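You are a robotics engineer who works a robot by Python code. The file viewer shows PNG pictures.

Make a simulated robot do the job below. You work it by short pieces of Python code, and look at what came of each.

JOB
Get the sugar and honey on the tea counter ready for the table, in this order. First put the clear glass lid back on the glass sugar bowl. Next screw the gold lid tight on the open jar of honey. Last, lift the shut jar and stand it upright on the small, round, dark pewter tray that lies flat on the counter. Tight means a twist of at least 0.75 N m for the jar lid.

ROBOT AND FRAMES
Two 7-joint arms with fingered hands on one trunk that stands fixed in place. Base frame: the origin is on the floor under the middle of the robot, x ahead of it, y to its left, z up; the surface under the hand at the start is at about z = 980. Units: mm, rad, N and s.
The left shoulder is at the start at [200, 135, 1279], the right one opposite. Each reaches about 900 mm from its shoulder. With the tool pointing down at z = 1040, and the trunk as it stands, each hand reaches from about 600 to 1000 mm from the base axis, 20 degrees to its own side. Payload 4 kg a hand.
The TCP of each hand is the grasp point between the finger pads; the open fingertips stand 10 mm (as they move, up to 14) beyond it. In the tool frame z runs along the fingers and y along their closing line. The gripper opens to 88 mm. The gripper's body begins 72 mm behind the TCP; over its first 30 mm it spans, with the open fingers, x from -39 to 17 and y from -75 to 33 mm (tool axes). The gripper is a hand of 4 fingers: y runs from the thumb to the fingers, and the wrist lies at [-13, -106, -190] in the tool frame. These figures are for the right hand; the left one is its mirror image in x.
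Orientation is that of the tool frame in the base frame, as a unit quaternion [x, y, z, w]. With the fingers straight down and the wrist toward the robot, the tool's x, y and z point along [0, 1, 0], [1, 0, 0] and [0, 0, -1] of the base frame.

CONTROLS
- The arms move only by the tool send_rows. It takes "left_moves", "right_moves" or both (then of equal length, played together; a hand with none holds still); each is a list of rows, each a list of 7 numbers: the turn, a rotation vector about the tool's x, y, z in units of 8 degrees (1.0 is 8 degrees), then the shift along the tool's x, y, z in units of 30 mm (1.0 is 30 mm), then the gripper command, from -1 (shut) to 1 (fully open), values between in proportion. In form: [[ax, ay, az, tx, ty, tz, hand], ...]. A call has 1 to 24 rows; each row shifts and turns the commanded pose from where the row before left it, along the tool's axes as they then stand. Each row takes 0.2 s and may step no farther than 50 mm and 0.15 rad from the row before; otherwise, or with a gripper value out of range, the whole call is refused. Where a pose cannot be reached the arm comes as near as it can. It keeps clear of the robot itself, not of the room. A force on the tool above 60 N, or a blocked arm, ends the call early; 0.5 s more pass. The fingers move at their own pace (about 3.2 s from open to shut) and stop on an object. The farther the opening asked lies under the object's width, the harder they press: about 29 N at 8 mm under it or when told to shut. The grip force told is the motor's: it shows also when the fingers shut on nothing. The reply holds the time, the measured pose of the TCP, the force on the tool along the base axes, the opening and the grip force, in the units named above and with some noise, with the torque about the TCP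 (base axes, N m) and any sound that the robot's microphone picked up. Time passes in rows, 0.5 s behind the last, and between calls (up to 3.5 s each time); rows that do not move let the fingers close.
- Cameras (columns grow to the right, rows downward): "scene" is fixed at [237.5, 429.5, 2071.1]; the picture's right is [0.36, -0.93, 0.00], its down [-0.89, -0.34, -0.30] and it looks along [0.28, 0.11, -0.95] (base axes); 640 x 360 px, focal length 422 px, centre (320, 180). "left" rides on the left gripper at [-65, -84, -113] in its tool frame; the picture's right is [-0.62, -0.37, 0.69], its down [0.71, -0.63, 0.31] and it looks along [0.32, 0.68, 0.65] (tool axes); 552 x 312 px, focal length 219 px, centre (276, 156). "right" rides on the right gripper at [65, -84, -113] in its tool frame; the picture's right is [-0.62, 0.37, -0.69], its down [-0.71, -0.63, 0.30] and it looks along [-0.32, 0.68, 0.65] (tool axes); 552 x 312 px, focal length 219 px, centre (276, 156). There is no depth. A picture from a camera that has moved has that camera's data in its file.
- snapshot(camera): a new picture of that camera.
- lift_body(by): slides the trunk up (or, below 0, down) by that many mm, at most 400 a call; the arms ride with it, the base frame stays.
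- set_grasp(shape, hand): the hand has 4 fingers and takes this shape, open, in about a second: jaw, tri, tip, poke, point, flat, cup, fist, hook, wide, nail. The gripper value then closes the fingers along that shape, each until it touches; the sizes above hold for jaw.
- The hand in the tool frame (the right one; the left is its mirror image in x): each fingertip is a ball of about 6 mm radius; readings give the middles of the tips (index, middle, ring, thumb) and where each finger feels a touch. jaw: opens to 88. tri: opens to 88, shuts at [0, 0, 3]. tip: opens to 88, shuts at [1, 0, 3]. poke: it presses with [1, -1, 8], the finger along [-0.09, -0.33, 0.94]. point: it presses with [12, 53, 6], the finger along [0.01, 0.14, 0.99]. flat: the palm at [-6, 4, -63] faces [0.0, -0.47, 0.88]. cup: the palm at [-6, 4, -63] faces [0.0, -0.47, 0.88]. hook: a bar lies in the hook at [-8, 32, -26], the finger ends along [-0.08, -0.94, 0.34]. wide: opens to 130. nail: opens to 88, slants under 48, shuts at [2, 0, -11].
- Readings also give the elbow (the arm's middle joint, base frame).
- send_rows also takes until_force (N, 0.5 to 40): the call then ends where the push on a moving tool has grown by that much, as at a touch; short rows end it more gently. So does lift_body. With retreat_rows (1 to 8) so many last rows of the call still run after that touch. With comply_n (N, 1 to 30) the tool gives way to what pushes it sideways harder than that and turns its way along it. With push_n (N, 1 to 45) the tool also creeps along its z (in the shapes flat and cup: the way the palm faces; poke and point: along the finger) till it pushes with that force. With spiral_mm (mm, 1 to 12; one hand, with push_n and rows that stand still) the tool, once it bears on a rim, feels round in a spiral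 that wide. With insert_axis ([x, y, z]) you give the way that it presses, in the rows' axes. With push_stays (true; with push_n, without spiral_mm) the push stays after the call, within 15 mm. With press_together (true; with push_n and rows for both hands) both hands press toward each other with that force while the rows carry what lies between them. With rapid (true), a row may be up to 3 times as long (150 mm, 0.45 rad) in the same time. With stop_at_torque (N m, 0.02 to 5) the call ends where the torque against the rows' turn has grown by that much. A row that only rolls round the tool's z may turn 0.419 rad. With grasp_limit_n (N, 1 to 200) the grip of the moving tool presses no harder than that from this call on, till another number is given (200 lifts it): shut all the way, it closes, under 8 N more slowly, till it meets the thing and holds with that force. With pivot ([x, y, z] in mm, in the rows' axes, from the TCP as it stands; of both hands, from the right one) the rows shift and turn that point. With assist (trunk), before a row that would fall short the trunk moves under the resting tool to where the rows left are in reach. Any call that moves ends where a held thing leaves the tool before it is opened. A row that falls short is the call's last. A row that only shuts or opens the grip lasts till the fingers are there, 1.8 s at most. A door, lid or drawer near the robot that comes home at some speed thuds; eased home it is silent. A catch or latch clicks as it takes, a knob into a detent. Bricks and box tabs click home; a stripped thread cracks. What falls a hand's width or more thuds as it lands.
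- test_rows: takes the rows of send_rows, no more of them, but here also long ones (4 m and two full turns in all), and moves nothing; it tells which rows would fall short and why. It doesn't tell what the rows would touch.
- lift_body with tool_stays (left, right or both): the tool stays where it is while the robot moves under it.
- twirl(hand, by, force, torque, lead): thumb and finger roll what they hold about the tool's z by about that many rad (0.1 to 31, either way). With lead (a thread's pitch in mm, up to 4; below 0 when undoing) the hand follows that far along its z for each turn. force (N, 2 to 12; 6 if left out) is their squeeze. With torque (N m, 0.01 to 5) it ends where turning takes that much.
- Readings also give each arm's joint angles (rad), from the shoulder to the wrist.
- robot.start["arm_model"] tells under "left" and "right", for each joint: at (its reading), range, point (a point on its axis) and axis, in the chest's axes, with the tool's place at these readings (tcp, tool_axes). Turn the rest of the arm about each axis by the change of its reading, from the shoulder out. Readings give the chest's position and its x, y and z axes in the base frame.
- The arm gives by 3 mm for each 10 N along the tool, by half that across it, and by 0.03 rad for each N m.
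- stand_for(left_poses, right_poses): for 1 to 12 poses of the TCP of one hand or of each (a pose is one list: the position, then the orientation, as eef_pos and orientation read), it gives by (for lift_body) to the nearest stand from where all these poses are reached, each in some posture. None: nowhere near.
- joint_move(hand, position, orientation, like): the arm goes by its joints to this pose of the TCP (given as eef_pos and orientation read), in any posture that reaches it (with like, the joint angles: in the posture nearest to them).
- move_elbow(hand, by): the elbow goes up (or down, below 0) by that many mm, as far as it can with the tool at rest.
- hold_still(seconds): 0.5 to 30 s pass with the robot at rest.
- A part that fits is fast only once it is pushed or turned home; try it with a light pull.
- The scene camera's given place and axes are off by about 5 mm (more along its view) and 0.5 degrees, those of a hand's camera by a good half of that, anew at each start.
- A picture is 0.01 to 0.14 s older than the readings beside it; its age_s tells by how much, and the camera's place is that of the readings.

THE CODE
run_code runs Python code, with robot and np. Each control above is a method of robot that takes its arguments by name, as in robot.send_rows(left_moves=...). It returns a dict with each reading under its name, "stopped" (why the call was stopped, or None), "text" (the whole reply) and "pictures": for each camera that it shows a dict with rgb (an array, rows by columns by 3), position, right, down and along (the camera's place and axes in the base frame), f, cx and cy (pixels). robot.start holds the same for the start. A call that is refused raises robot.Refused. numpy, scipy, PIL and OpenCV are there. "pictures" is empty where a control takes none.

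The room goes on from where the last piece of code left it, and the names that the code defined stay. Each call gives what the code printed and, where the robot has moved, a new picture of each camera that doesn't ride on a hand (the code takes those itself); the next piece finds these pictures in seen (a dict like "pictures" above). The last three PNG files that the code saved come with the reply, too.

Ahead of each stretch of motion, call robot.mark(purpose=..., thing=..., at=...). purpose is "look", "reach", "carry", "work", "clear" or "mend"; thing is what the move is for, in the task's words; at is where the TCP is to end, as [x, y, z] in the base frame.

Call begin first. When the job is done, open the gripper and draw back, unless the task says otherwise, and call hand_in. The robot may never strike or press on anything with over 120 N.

Request:
begin()

```text
The code runs in /workdir/runs/start0.
t: 0.0
left_eef_pos: [209.4, 532.8, 1229.6]
left_orientation: [0.707, 0.707, 0.0, -0.001]
left_contact_force: [0.0, 0.0, -0.1]
left_ft_torque: [0.0, -0.01, -0.04]
left_gripper_width: 87.8
left_gripper_force: 0.1
left_shape: jaw
left_fingertips: [[-6.0, 49.0, 2.5], [9.1, 49.6, 3.0], [22.5, 49.9, -0.1], [0.3, -50.0, 1.2]]
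left_joint angles: [1.573, 0.361, -0.281, 1.944, 0.784, 1.194, -2.278]
left_elbow: [190.9, 292.8, 1603.9]
right_eef_pos: [496.2, 99.7, 1246.0]
right_orientation: [0.707, 0.707, 0.0, 0.0]
right_contact_force: [-0.9, -0.1, 0.3]
right_ft_torque: [0.05, -0.01, 0.0]
right_gripper_width: 87.8
right_gripper_force: 0.0
right_shape: jaw
right_fingertips: [[4.8, 49.3, 2.4], [-9.1, 50.3, 2.5], [-23.7, 49.4, -0.4], [0.3, -49.8, 1.1]]
right_joint angles: [-0.548, 0.014, 0.319, 2.351, -1.025, 0.571, 1.696]
right_elbow: [226.9, -105.6, 1637.9]
trunk travel left (down, up): [-734.0, 36.0]
chest position: [201.1, -0.0, 1278.9]
chest axes: [[1.0, -0.0002, -0.0009], [0.0002, 1.0, -0.0005], [0.0009, 0.0005, 1.0]]
at 0 s; pictures: scene
```

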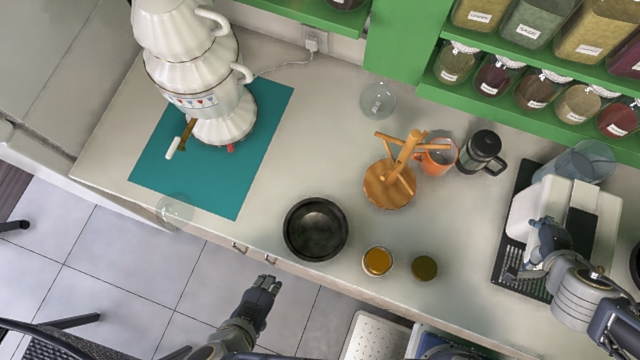

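```python
from PIL import Image
import json
print(robot.start.keys())
print(robot.start['arm_model'])
P={}
for c in ['scene','left','right']:
    r=robot.snapshot(camera=c)
    p=r['pictures'][c]; P[c]=p
    print(c,{k:v for k,v in p.items() if k!='rgb'})
    im=Image.fromarray(p['rgb']); im.resize((im.width*3,im.height*3),Image.LANCZOS).save(f'{c}0.png')
```

```text
dict_keys(['stopped', 'text', 't', 'left_eef_pos', 'left_orientation', 'left_contact_force', 'left_ft_torque', 'left_gripper_width', 'left_gripper_force', 'left_shape', 'left_fingertips', 'left_joint angles', 'left_elbow', 'right_eef_pos', 'right_orientation', 'right_contact_force', 'right_ft_torque', 'right_gripper_width', 'right_gripper_force', 'right_shape', 'right_fingertips', 'right_joint angles', 'right_elbow', 'trunk travel left (down, up)', 'chest position', 'chest axes', 'pictures', 'arm_model'])
{'left': {'at': [1.57289, 0.36093, -0.28187, 1.94499, 0.78365, 1.19311, -2.27765], 'range': [[-2.16421, 2.16421], [-1.46608, 2.05949], [-2.56563, 2.56563], [0.03491, 2.56563], [-2.86234, 2.86234], [-2.00713, 2.00713], [-3.00197, 3.00197]], 'point': [[-1.0, 134.4, -149.5], [-1.1, 134.4, 0.5], [-1.3, 172.5, 101.7], [-12.0, 294.8, 325.2], [-42.4, 391.4, 285.6], [-98.9, 545.1, 142.7], [-56.7, 545.1, 86.8]], 'axis': [[-0.0009, -0.0005, 1.0], [-1.0, -0.0021, -0.0009], [0.0015, -0.3528, -0.9357], [-0.9601, -0.2622, 0.0973], [0.2597, -0.7072, 0.6576], [-0.6069, -0.6492, -0.4585], [-0.6025, -0.0004, 0.7982]], 'slides': [False, False, False, False, False, False, False], 'tcp': [7.2, 532.6, -47.1], 'tool_axes': [[0.0, 1.0, 0.0005], [1.0, 0.0, 0.0008], [0.0008, 0.0005, -1.0]]}, 'right': {'at': [-0.54734, 0.01396, 0.3187, 2.35096, -1.02451, 0.57107, 1.69681], 'range': [[-2.16421, 2.16421], [-1.46608, 2.05949], [-2.56563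, 2.56563], [0.03491, 2.56563], [-2.86234, 2.86234], [-2.00713, 2.00713], [-3.00197, 3.00197]], 'point': [[-1.0, -135.6, -149.6], [-1.1, -135.6, 0.4], [0.1, -134.9, 108.5], [26.8, -105.0, 360.3], [90.3, -30.1, 313.5], [188.7, 86.5, 158.7], [230.9, 86.5, 102.8]], 'axis': [[0.0009, 0.0005, -1.0], [-0.5203, 0.854, 0.0], [0.011, 0.0068, 0.9999], [-0.7617, 0.648, 0.004], [0.4527, 0.5366, -0.7121], [-0.7918, -0.1252, -0.5978], [0.6025, 0.0003, -0.7981]], 'slides': [False, False, False, False, False, False, False], 'tcp': [294.8, 99.2, -31.0], 'tool_axes': [[0.0002, 1.0, 0.0005], [1.0, -0.0002, 0.0008], [0.0008, 0.0005, -1.0]]}}
scene {'position': array([ 237.5,  429.5, 2071.1]), 'right': array([ 0.3579, -0.9337,  0.    ]), 'down': array([-0.8898, -0.3411, -0.3032]), 'along': array([ 0.2831,  0.1085, -0.9529]), 'f': 421.7, 'cx': 320.0, 'cy': 180.0, 'age_s': 0.088}
left {'position': array([ 126.1,  467.8, 1343.7]), 'right': array([-0.3681, -0.6201, -0.6928]), 'down': array([-0.6304,  0.7142, -0.3043]), 'along': array([ 0.6835,  0.3248, -0.6538]), 'f': 219.2, 'cx': 276.0, 'cy': 156.0, 'age_s': 0.041}
right {'position': array([ 411.7,  165.6, 1360.1]), 'right': array([ 0.3688, -0.6189,  0.6934]), 'down': array([-0.6313, -0.7144, -0.3019]), 'along': array([ 0.6822, -0.3264, -0.6543]), 'f': 219.2, 'cx': 276.0, 'cy': 156.0, 'age_s': 0.053}
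at 0 s; pictures: scene0.png, left0.png, right0.png
```

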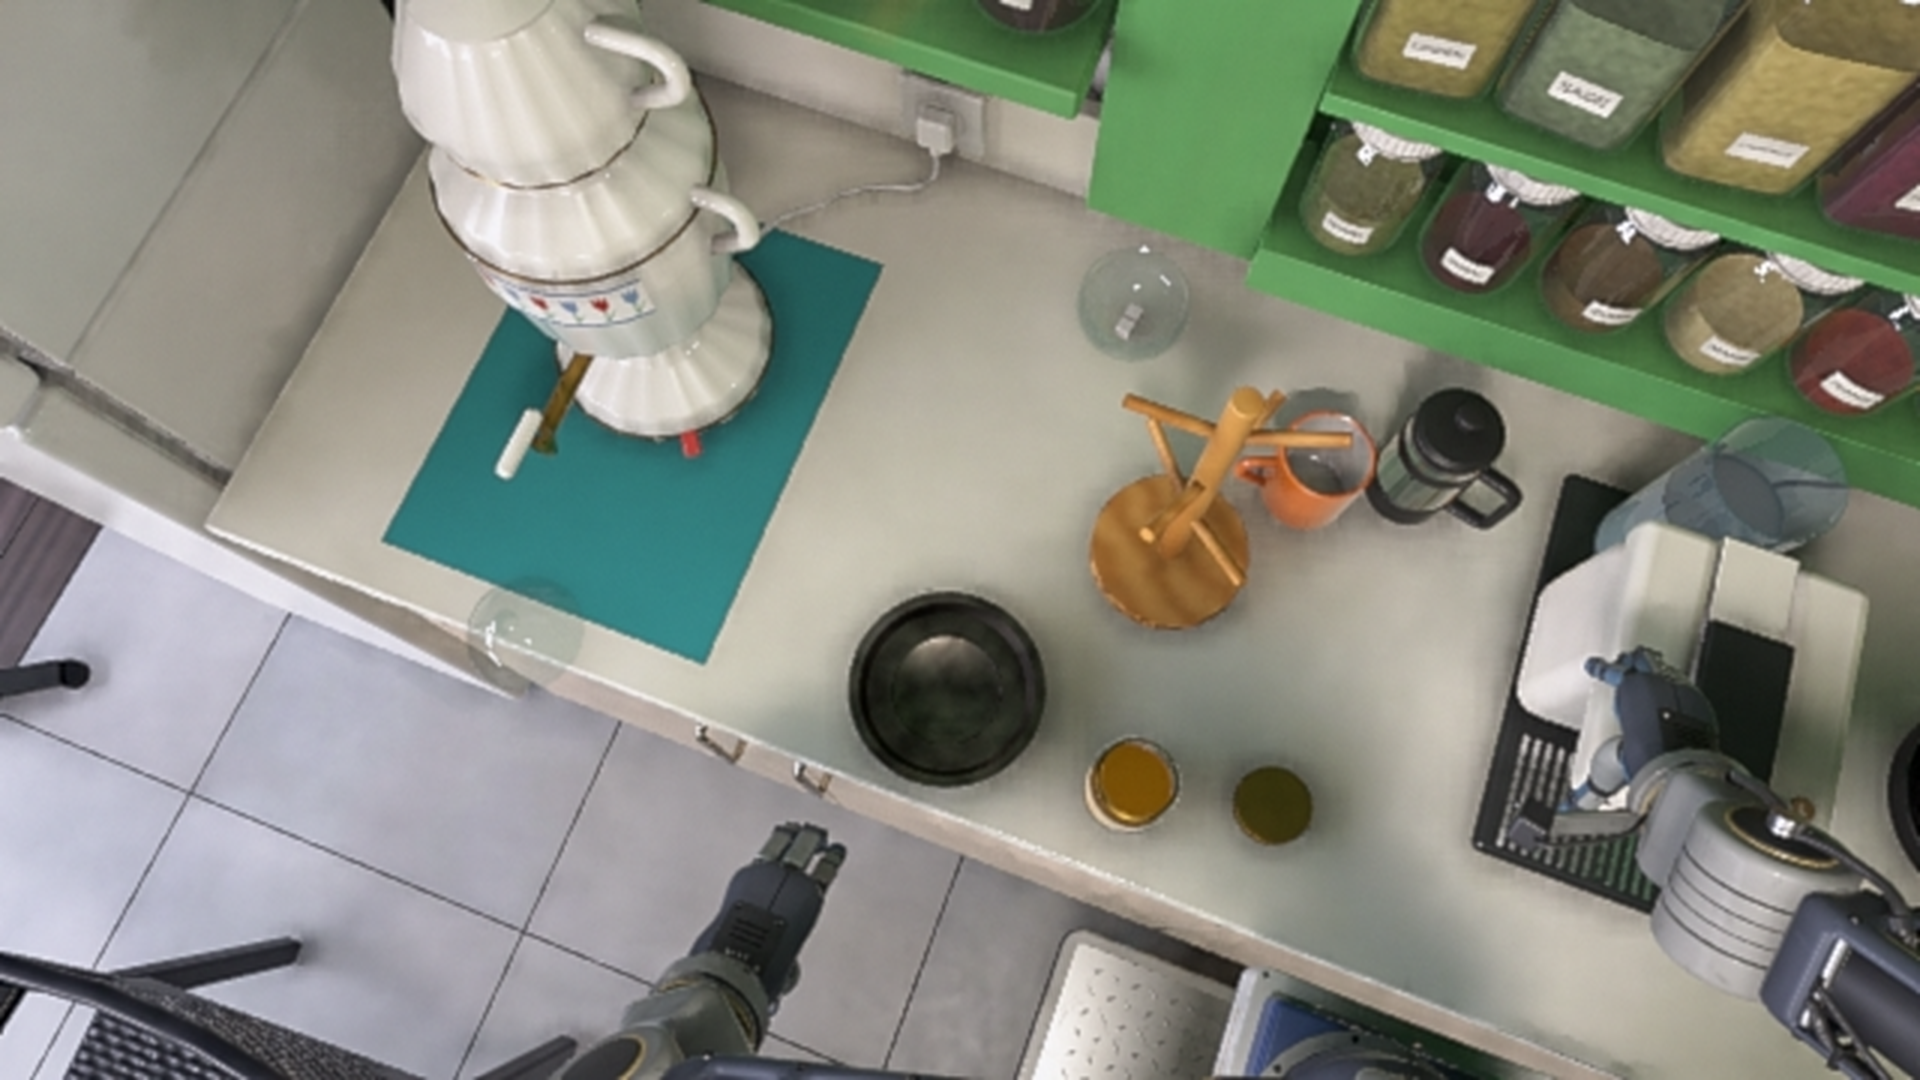

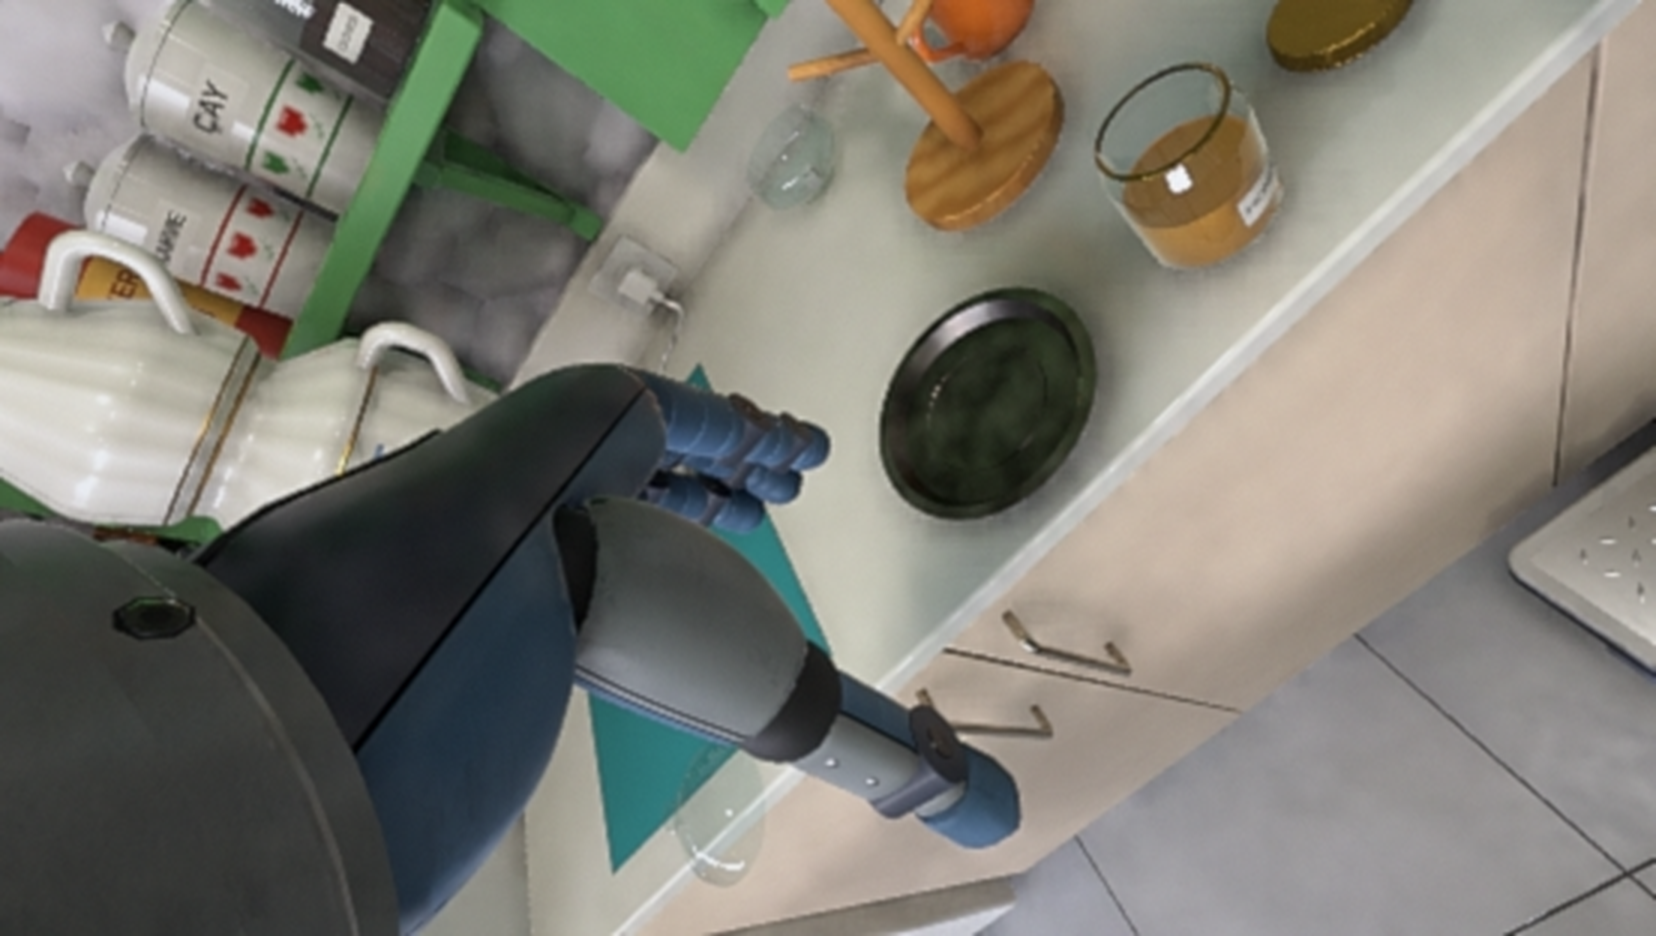

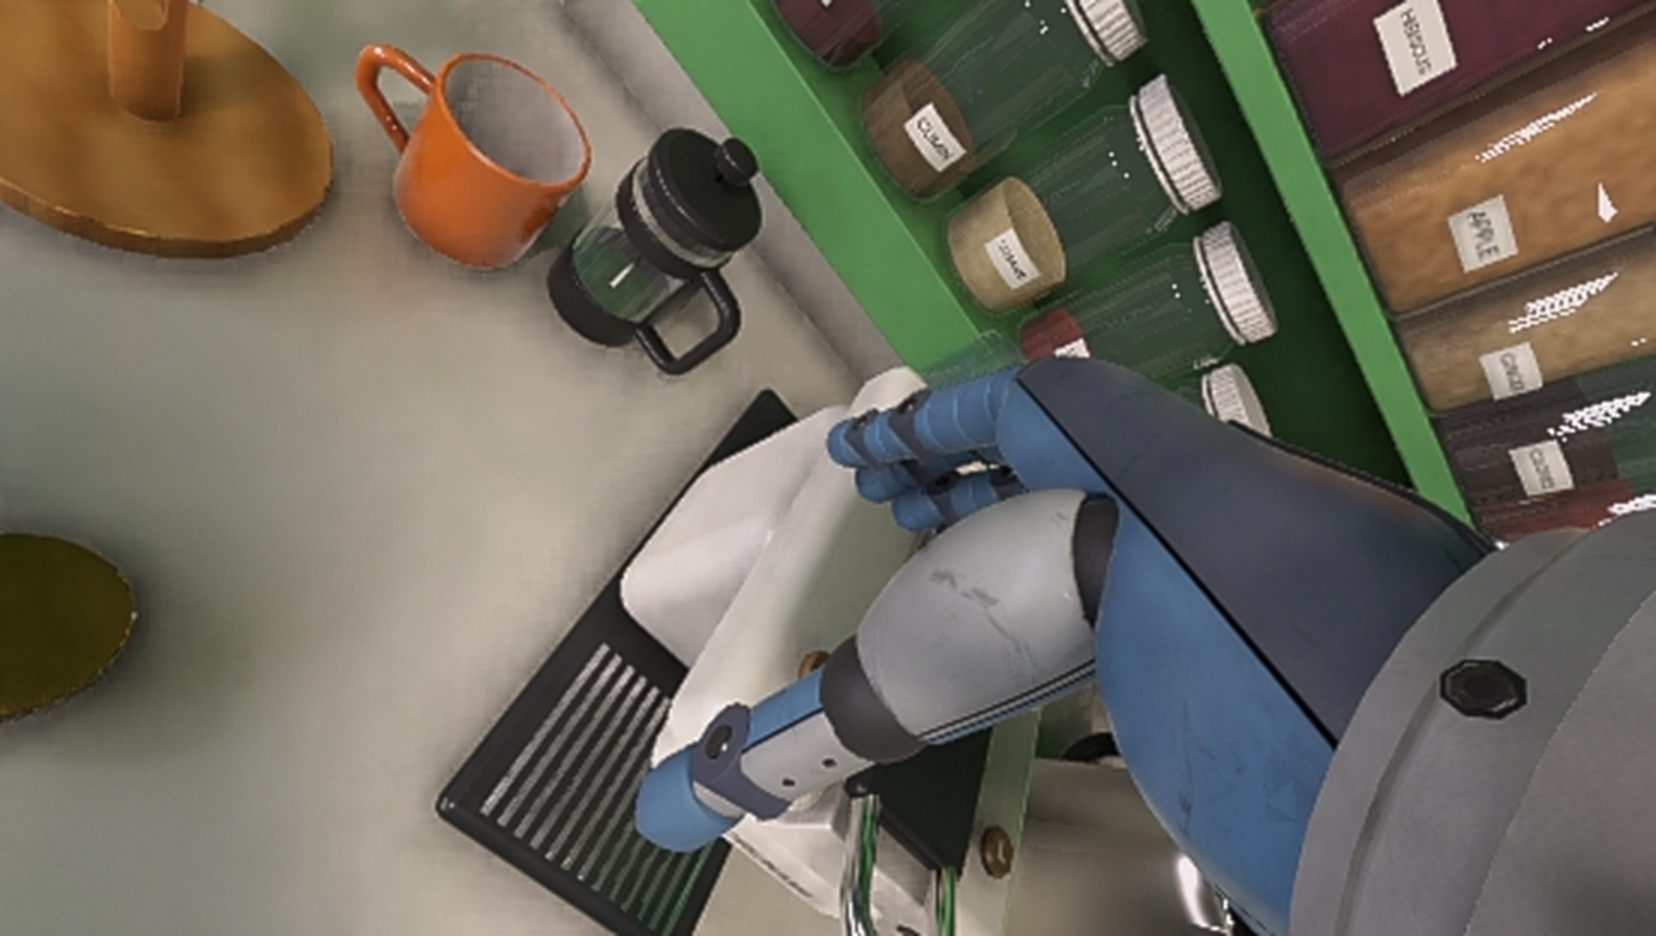

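```python
import cv2
from scipy.spatial.transform import Rotation as R
def snap(c,n=6):
    ims=[]
    for i in range(n):
        p=robot.snapshot(camera=c)['pictures'][c]; ims.append(p['rgb'].astype(float))
    p=dict(p); p['rgb']=np.clip(np.mean(ims,0),0,255).astype(np.uint8); return p
def ray(p,u,v):
    d=np.array(p['along'])+(u-p['cx'])/p['f']*np.array(p['right'])+(v-p['cy'])/p['f']*np.array(p['down'])
    return np.array(p['position']),d/np.linalg.norm(d)
def onz(p,u,v,z):
    o,d=ray(p,u,v); return o+d*(z-o[2])/d[2]
def proj(p,X):
    d=np.asarray(X,float)-p['position']; w=d@p['along']
    return np.stack([p['cx']+p['f']*(d@p['right'])/w,p['cy']+p['f']*(d@p['down'])/w],-1)
def tri(obs):
    A=np.zeros((3,3));b=np.zeros(3)
    for p,u,v in obs:
        o,d=ray(p,u,v);M=np.eye(3)-np.outer(d,d);A+=M;b+=M@o
    X=np.linalg.solve(A,b)
    return X,[np.round(proj(p,X)-[u,v],1) for p,u,v in obs]
def crop(p,u0,v0,u1,v1,s=10,name=None,stretch=False,curves=[],grid=10):
    a=p['rgb'][v0:v1,u0:u1].astype(float)
    if stretch:
        lo,hi=np.percentile(a,1),np.percentile(a,99.5); a=(a-lo)/(hi-lo)*255
    a=cv2.resize(np.clip(a,0,255).astype(np.uint8),None,fx=s,fy=s,interpolation=cv2.INTER_CUBIC)
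    a=np.ascontiguousarray(a)
    # pixel coordinate u at the edge convention: (u-u0)*s
    for u in range((u0//grid+1)*grid,u1,grid):
        cv2.line(a,(int((u-u0)*s),0),(int((u-u0)*s),8),(255,0,0),1); cv2.putText(a,str(u),(int((u-u0)*s)-12,20),0,0.4,(255,0,0),1)
    for v in range((v0//grid+1)*grid,v1,grid):
        cv2.line(a,(0,int((v-v0)*s)),(8,int((v-v0)*s)),(255,0,0),1); cv2.putText(a,str(v),(10,int((v-v0)*s)+4),0,0.4,(255,0,0),1)
    for c in curves:
        uv=proj(p,c)
        for q in np.atleast_2d(uv):
            cv2.circle(a,(int((q[0]-u0)*s),int((q[1]-v0)*s)),1,(255,0,255),-1)
    if name: Image.fromarray(a).save(name)
    return a
def circ(c,r,n=60):
    t=np.linspace(0,2*np.pi,n,endpoint=False)
    return np.array(c)+np.stack([r*np.cos(t),r*np.sin(t),0*t],-1)
S0=snap('scene',10);L0=snap('left',10);R0=snap('right',6)
a=crop(S0,145,180,205,240,12,stretch=True); b=crop(S0,348,70,408,130,12,stretch=True)
Image.fromarray(np.hstack([a,b])).save('a.png')
a=crop(L0,210,240,270,300,12,stretch=True); b=crop(L0,235,22,295,82,12,stretch=True)
Image.fromarray(np.hstack([a,b])).save('b.png')
print(tri([(S0,175,211),(L0,240,272)]))
print(tri([(S0,378,101),(L0,264,52)]))
print('mat corner',tri([(S0,128,180),(L0,205,291)]))
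print('mat corner2',tri([(S0,294,88.3),(L0,233,121)]))
print('tray',tri([(S0,316,229.5),(L0,329.5,134.5)]))
```

```text
(array([341.26181851, 883.8978114 , 979.4758822 ]), [array([-0.9,  0.5]), array([ 0.2, -1.3])])
(array([ 825.79635166,  481.51521947, 1014.68988209]), [array([-0.1, -0. ]), array([ 0., -0.])])
mat corner (array([ 374.68083353, 1043.89628717,  975.12478831]), [array([-0.4,  0.2]), array([ 0.1, -0.5])])
mat corner2 (array([798.77639758, 727.56329456, 975.15732062]), [array([-0.4, -0. ]), array([ 0.2, -0.3])])
tray (array([432.07400944, 515.70652296, 973.52938962]), [array([-0.1, -0. ]), array([ 0.1, -0.1])])
at 0 s; pictures: a.png, b.png
```

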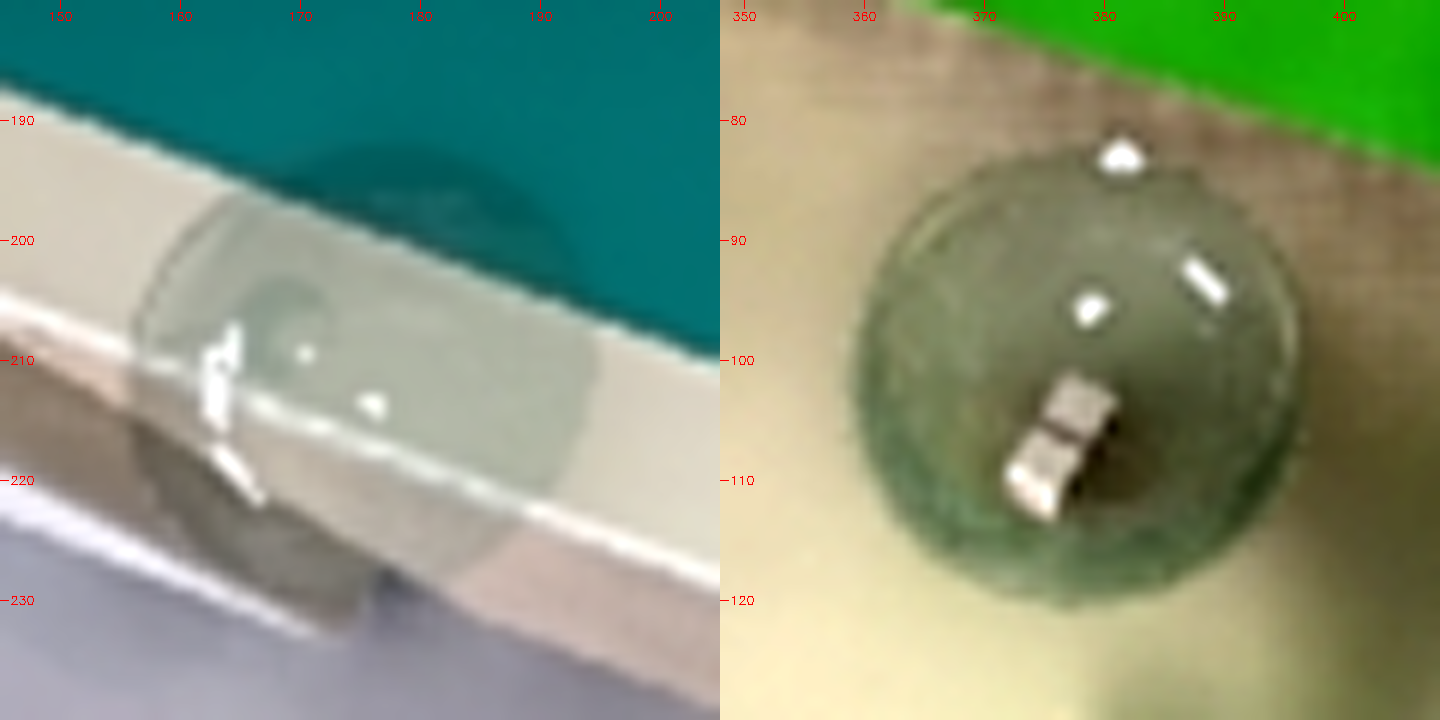

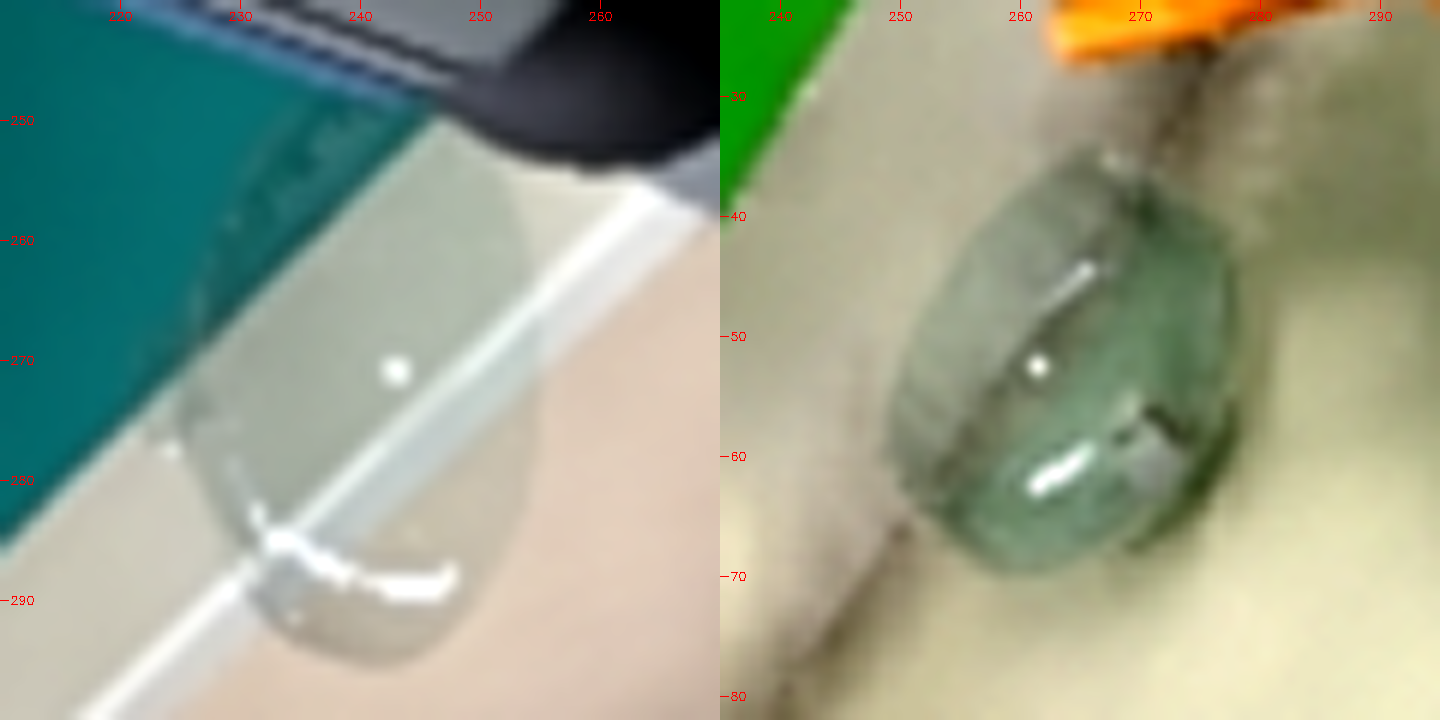

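```python
np.set_printoptions(precision=1,suppress=True)
print('knob',tri([(S0,168.3,207.3),(L0,225.5,275)]))
print('green pillar corner',tri([(S0,363,69),(L0,227.5,50)]))
print('tree base',tri([(S0,390,183),(L0,327,48)]))
print('peg L',tri([(S0,376,134),(L0,264,24)]))
print('gold lid',onz(S0,424.3,268.5,990),onz(L0,447,3,990))
print('shelf corner', tri([(S0,358,38),(L0,160,5)]))
a=crop(S0,355,235,445,290,14,'a.png')
a=crop(L0,350,0,480,100,11,'b.png')
a=crop(S0,340,30,520,220,7,'c.png')
```

```text
knob (array([ 339.6,  889.2, 1017. ]), [array([-1.2,  0.7]), array([ 0.3, -1.7])])
green pillar corner (array([ 850.7,  545.2, 1104.3]), [array([-0.6, -0.2]), array([ 0.3, -0.4])])
tree base (array([621.2, 374. , 981.2]), [array([-0.1, -0.1]), array([ 0.1, -0.1])])
peg L (array([ 676.1,  441.7, 1125.1]), [array([3.8, 1.8]), array([-3. ,  3.7])])
gold lid [434.1 223.2 990. ] [427.4 231.  990. ]
shelf corner (array([ 791.7,  552.2, 1304.6]), [array([1.2, 0.3]), array([-0.6,  1.1])])
at 0 s; pictures: a.png, b.png, c.png
```

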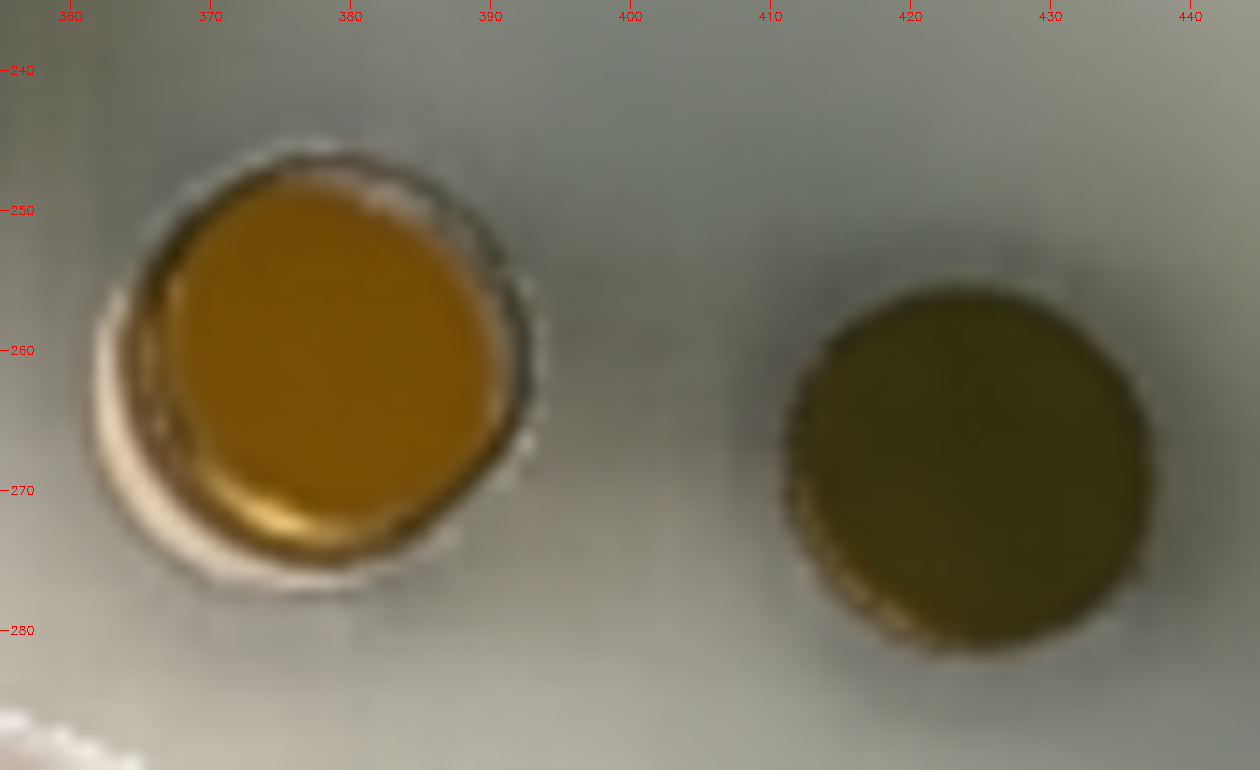

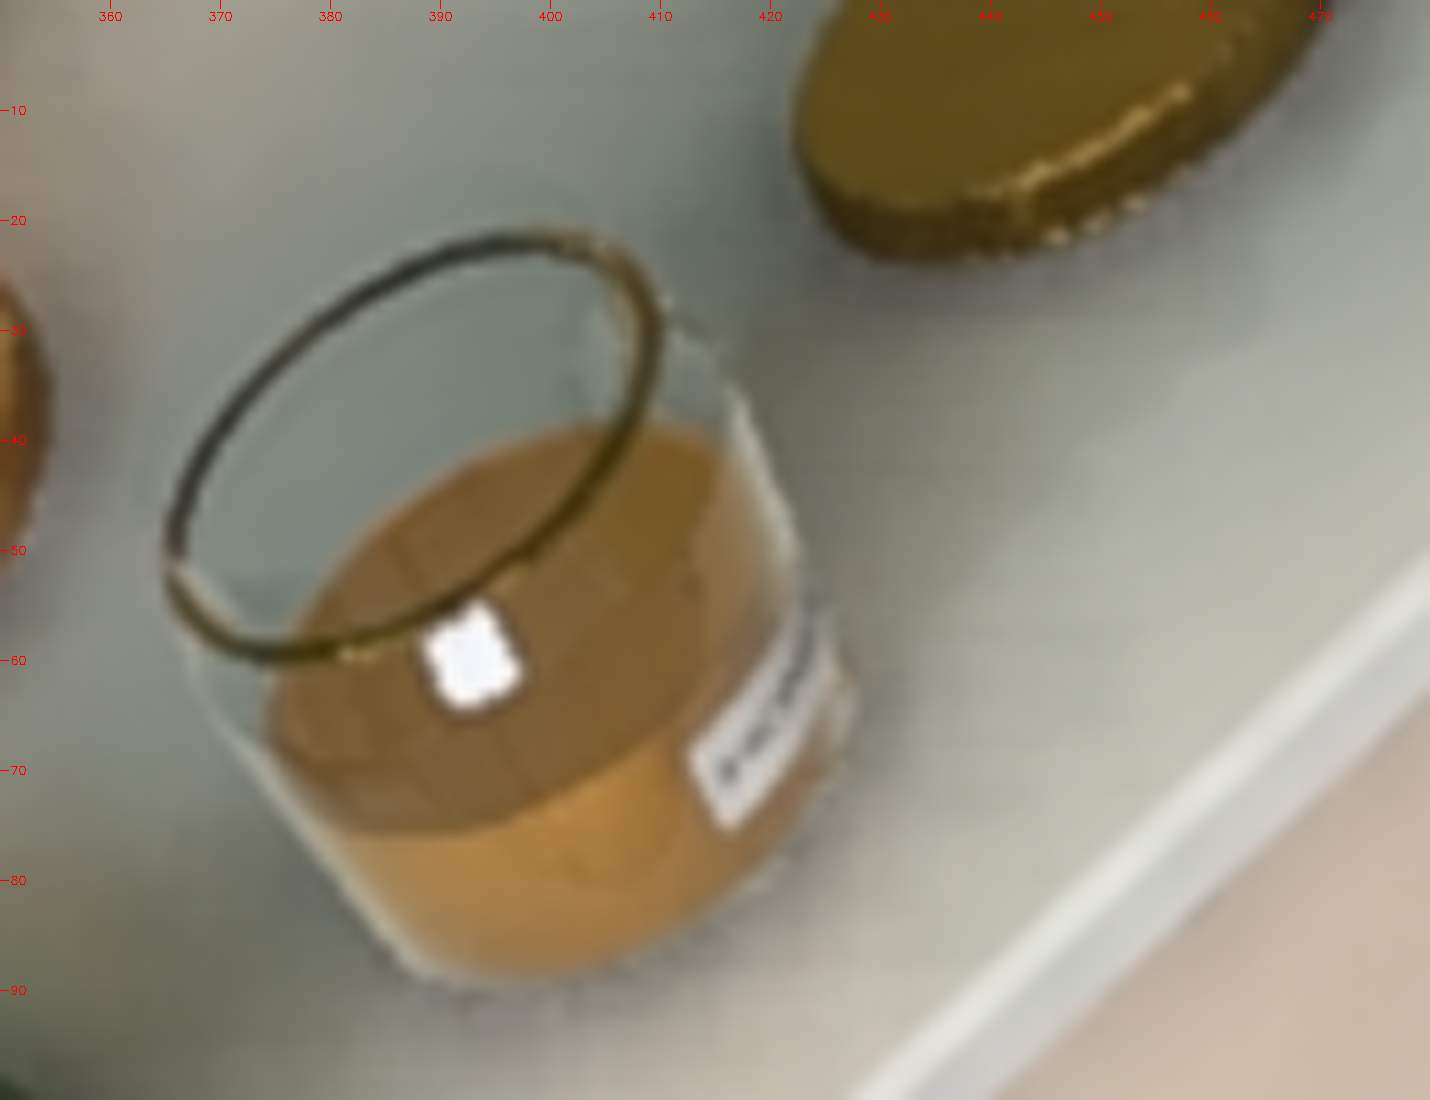

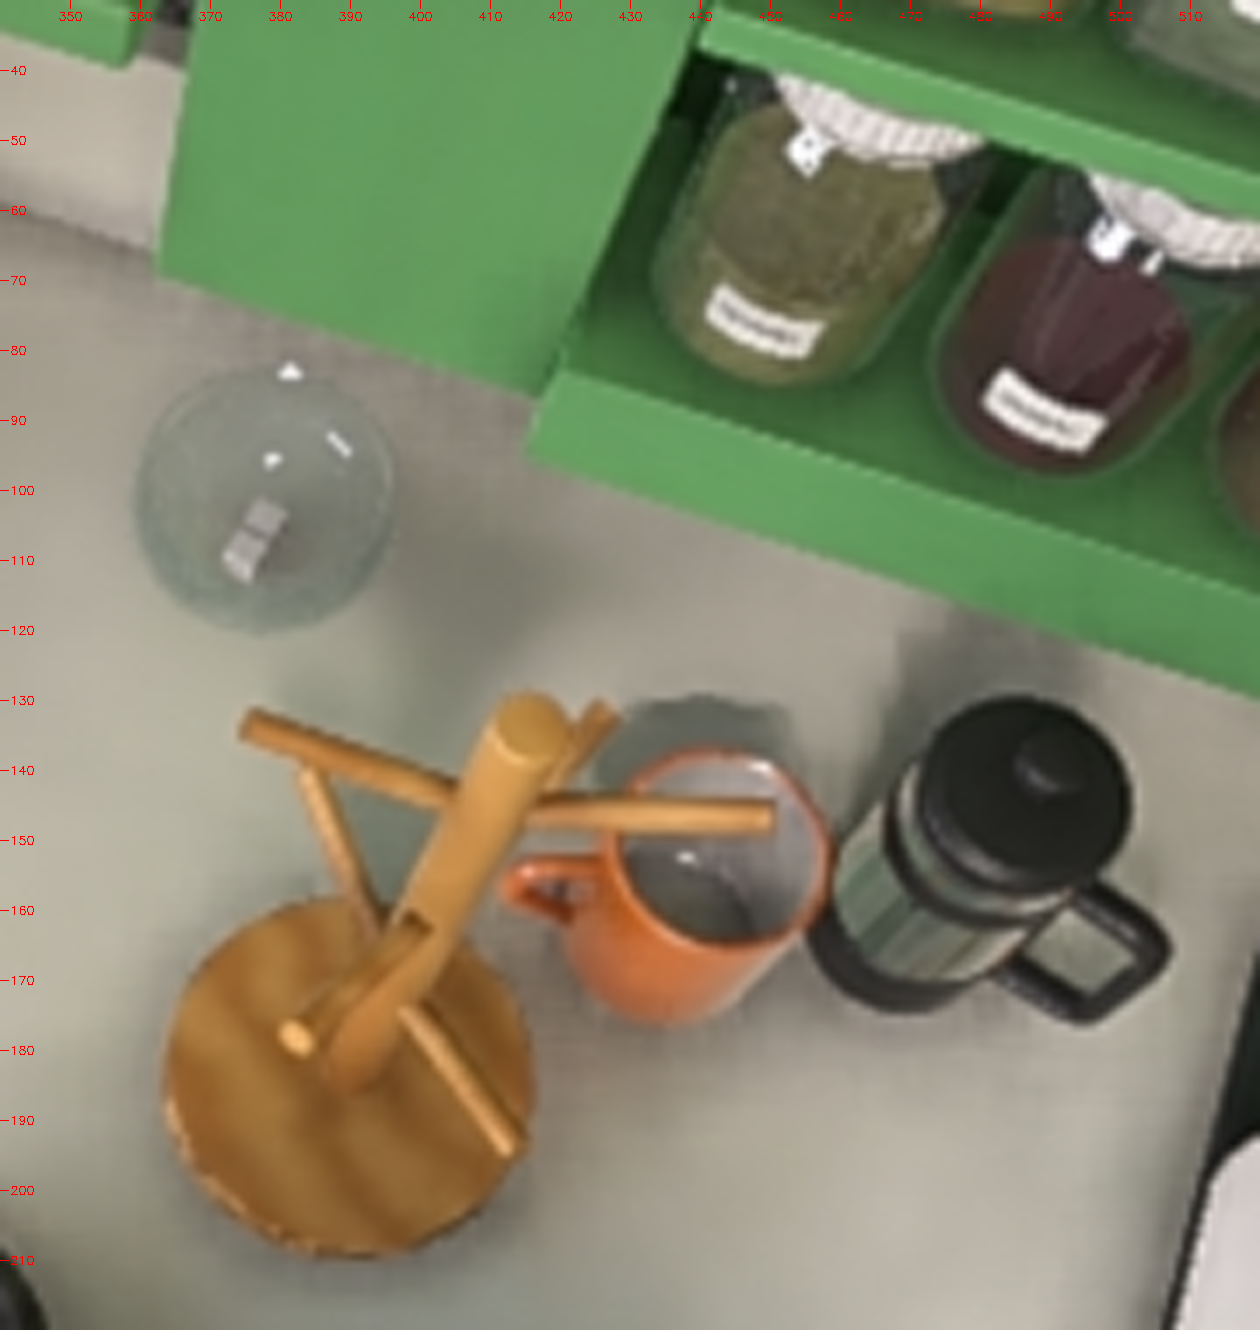

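```python
from scipy.optimize import least_squares
def fitcirc(obs,x0,fix={}):
    # obs: list of (pic, pts)
    def full(x):
        x=np.array(x,float)
        for k,v in fix.items(): x[k]=v
        return x
    def res(x):
        x=full(x); out=[]
        for p,pts in obs:
            uv=proj(p,circ(x[:3],x[3],720))
            for q in pts:
                d=np.linalg.norm(uv-q,axis=1); i=d.argmin()
                t=uv[(i+1)%720]-uv[i-1]; t/=np.linalg.norm(t)
                e=np.array(q)-uv[i]
                out.append(t[0]*e[1]-t[1]*e[0])
        return np.array(out)
    s=least_squares(res,x0,diff_step=1e-4); return full(s.x),np.sqrt(np.mean(s.fun**2))
def cp(pts,u0,v0,s,off=0): return [((x-off)/s+u0,y/s+v0) for x,y in pts]
jarS=cp([(330,158),(440,200),(505,280),(523,360),(490,455),(400,535),(320,558),(200,510),(135,400),(150,280),(230,192)],355,235,14)
jarL=cp([(520,241),(620,268),(650,340),(610,455),(520,560),(400,632),(280,655),(195,622),(173,540),(220,430),(320,322),(420,265)],350,0,11)
jar=fitcirc([(S0,jarS),(L0,jarL)],[400,340,1050,33]);print('jar rim',jar)
lidS=cp([(420,143),(540,195),(598,370),(560,490),(470,575),(350,603),(230,565),(150,470),(135,350),(190,235)],145,180,12)
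lidL=cp([(300,110),(210,260),(515,230),(540,380),(525,520),(470,630),(380,670),(290,640)],210,240,12)
gl=fitcirc([(S0,lidS),(L0,lidL)],[341,884,980,50]);print('glass lid',gl)
bS=cp([(1120,148),(1230,205),(1298,330),(1290,410),(980,175),(900,250),(868,320)],348,70,12,720)
bL=cp([(1090,148),(1020,195),(950,290),(900,400),(892,470),(915,498),(1130,165)],235,22,12,720)
bw=fitcirc([(S0,bS),(L0,bL)],[826,481,1030,50]);print('bowl rim',bw)
gS=cp([(965,287),(1080,328),(1150,450),(1130,560),(850,335),(795,420)],355,235,14)
gL=cp([(840,5),(797,110),(815,175),(900,205),(1020,185),(1120,135),(1190,85)],350,0,11)
gd=fitcirc([(S0,gS),(L0,gL)],[434,223,990,35]);print('gold',gd)
for z in [975]:
    print('wall foot',onz(S0,340,60,z),onz(S0,300,46,z))
    print('front edge',onz(S0,150,207,z),onz(S0,200,227,z),onz(S0,360,288,z))
print('pillar bottom right',tri([(S0,417,87),(L0,253,3)]))
print('shelf corner',tri([(S0,415,95),(L0,257.5,6.5)]))
for z in [1200,1250,1280,1300]: print('tree top',onz(S0,416,135.5,z))
print('peg low',tri([(S0,384,140.5),(L0,264,24)]))
print('cube',tri([(S0,375,108),(L0,271.5,60)]))
a=crop(S0,348,70,408,130,12,stretch=True,curves=[circ(bw[0][:3],bw[0][3])]); b=crop(L0,235,22,295,82,12,stretch=True,curves=[circ(bw[0][:3],bw[0][3])])
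Image.fromarray(np.hstack([a,b])).save('a.png')
a=crop(L0,130,0,370,140,6,'b.png')
a=crop(S0,100,0,320,240,5,'c.png',grid=20)
```

```text
jar rim (array([ 401.3,  346.8, 1064.1,   31.5]), np.float64(0.9448276538168557))
glass lid (array([343.7, 881.6, 979.5,  52.8]), np.float64(0.7821454548352226))
bowl rim (array([ 824.2,  482.7, 1033.1,   49.1]), np.float64(0.42388312542668355))
gold (array([436.8, 224. , 986.6,  32.8]), np.float64(0.6626815265567834))
wall foot [937.3 633.5 975. ] [939.9 763.7 975. ]
front edge [329.8 951.5 975. ] [328.7 803.  975. ] [332.3 357.8 975. ]
pillar bottom right (array([ 843.2,  398.4, 1116. ]), [array([-0.8, -0.4]), array([ 0.5, -0.7])])
shelf corner (array([ 825.3,  397.1, 1106.6]), [array([-1.2, -0.6]), array([ 0.8, -1.1])])
tree top [ 671.2  365.1 1200. ]
tree top [ 646.3  368.8 1250. ]
tree top [ 631.3  371.  1280. ]
tree top [ 621.4  372.5 1300. ]
peg low (array([ 667.2,  430.2, 1127.5]), [array([-0.7, -0.3]), array([ 0.6, -0.7])])
cube (array([820.8, 484.8, 980. ]), [array([-0.3, -0.1]), array([ 0.2, -0.2])])
at 0 s; pictures: a.png, b.png, c.png
```

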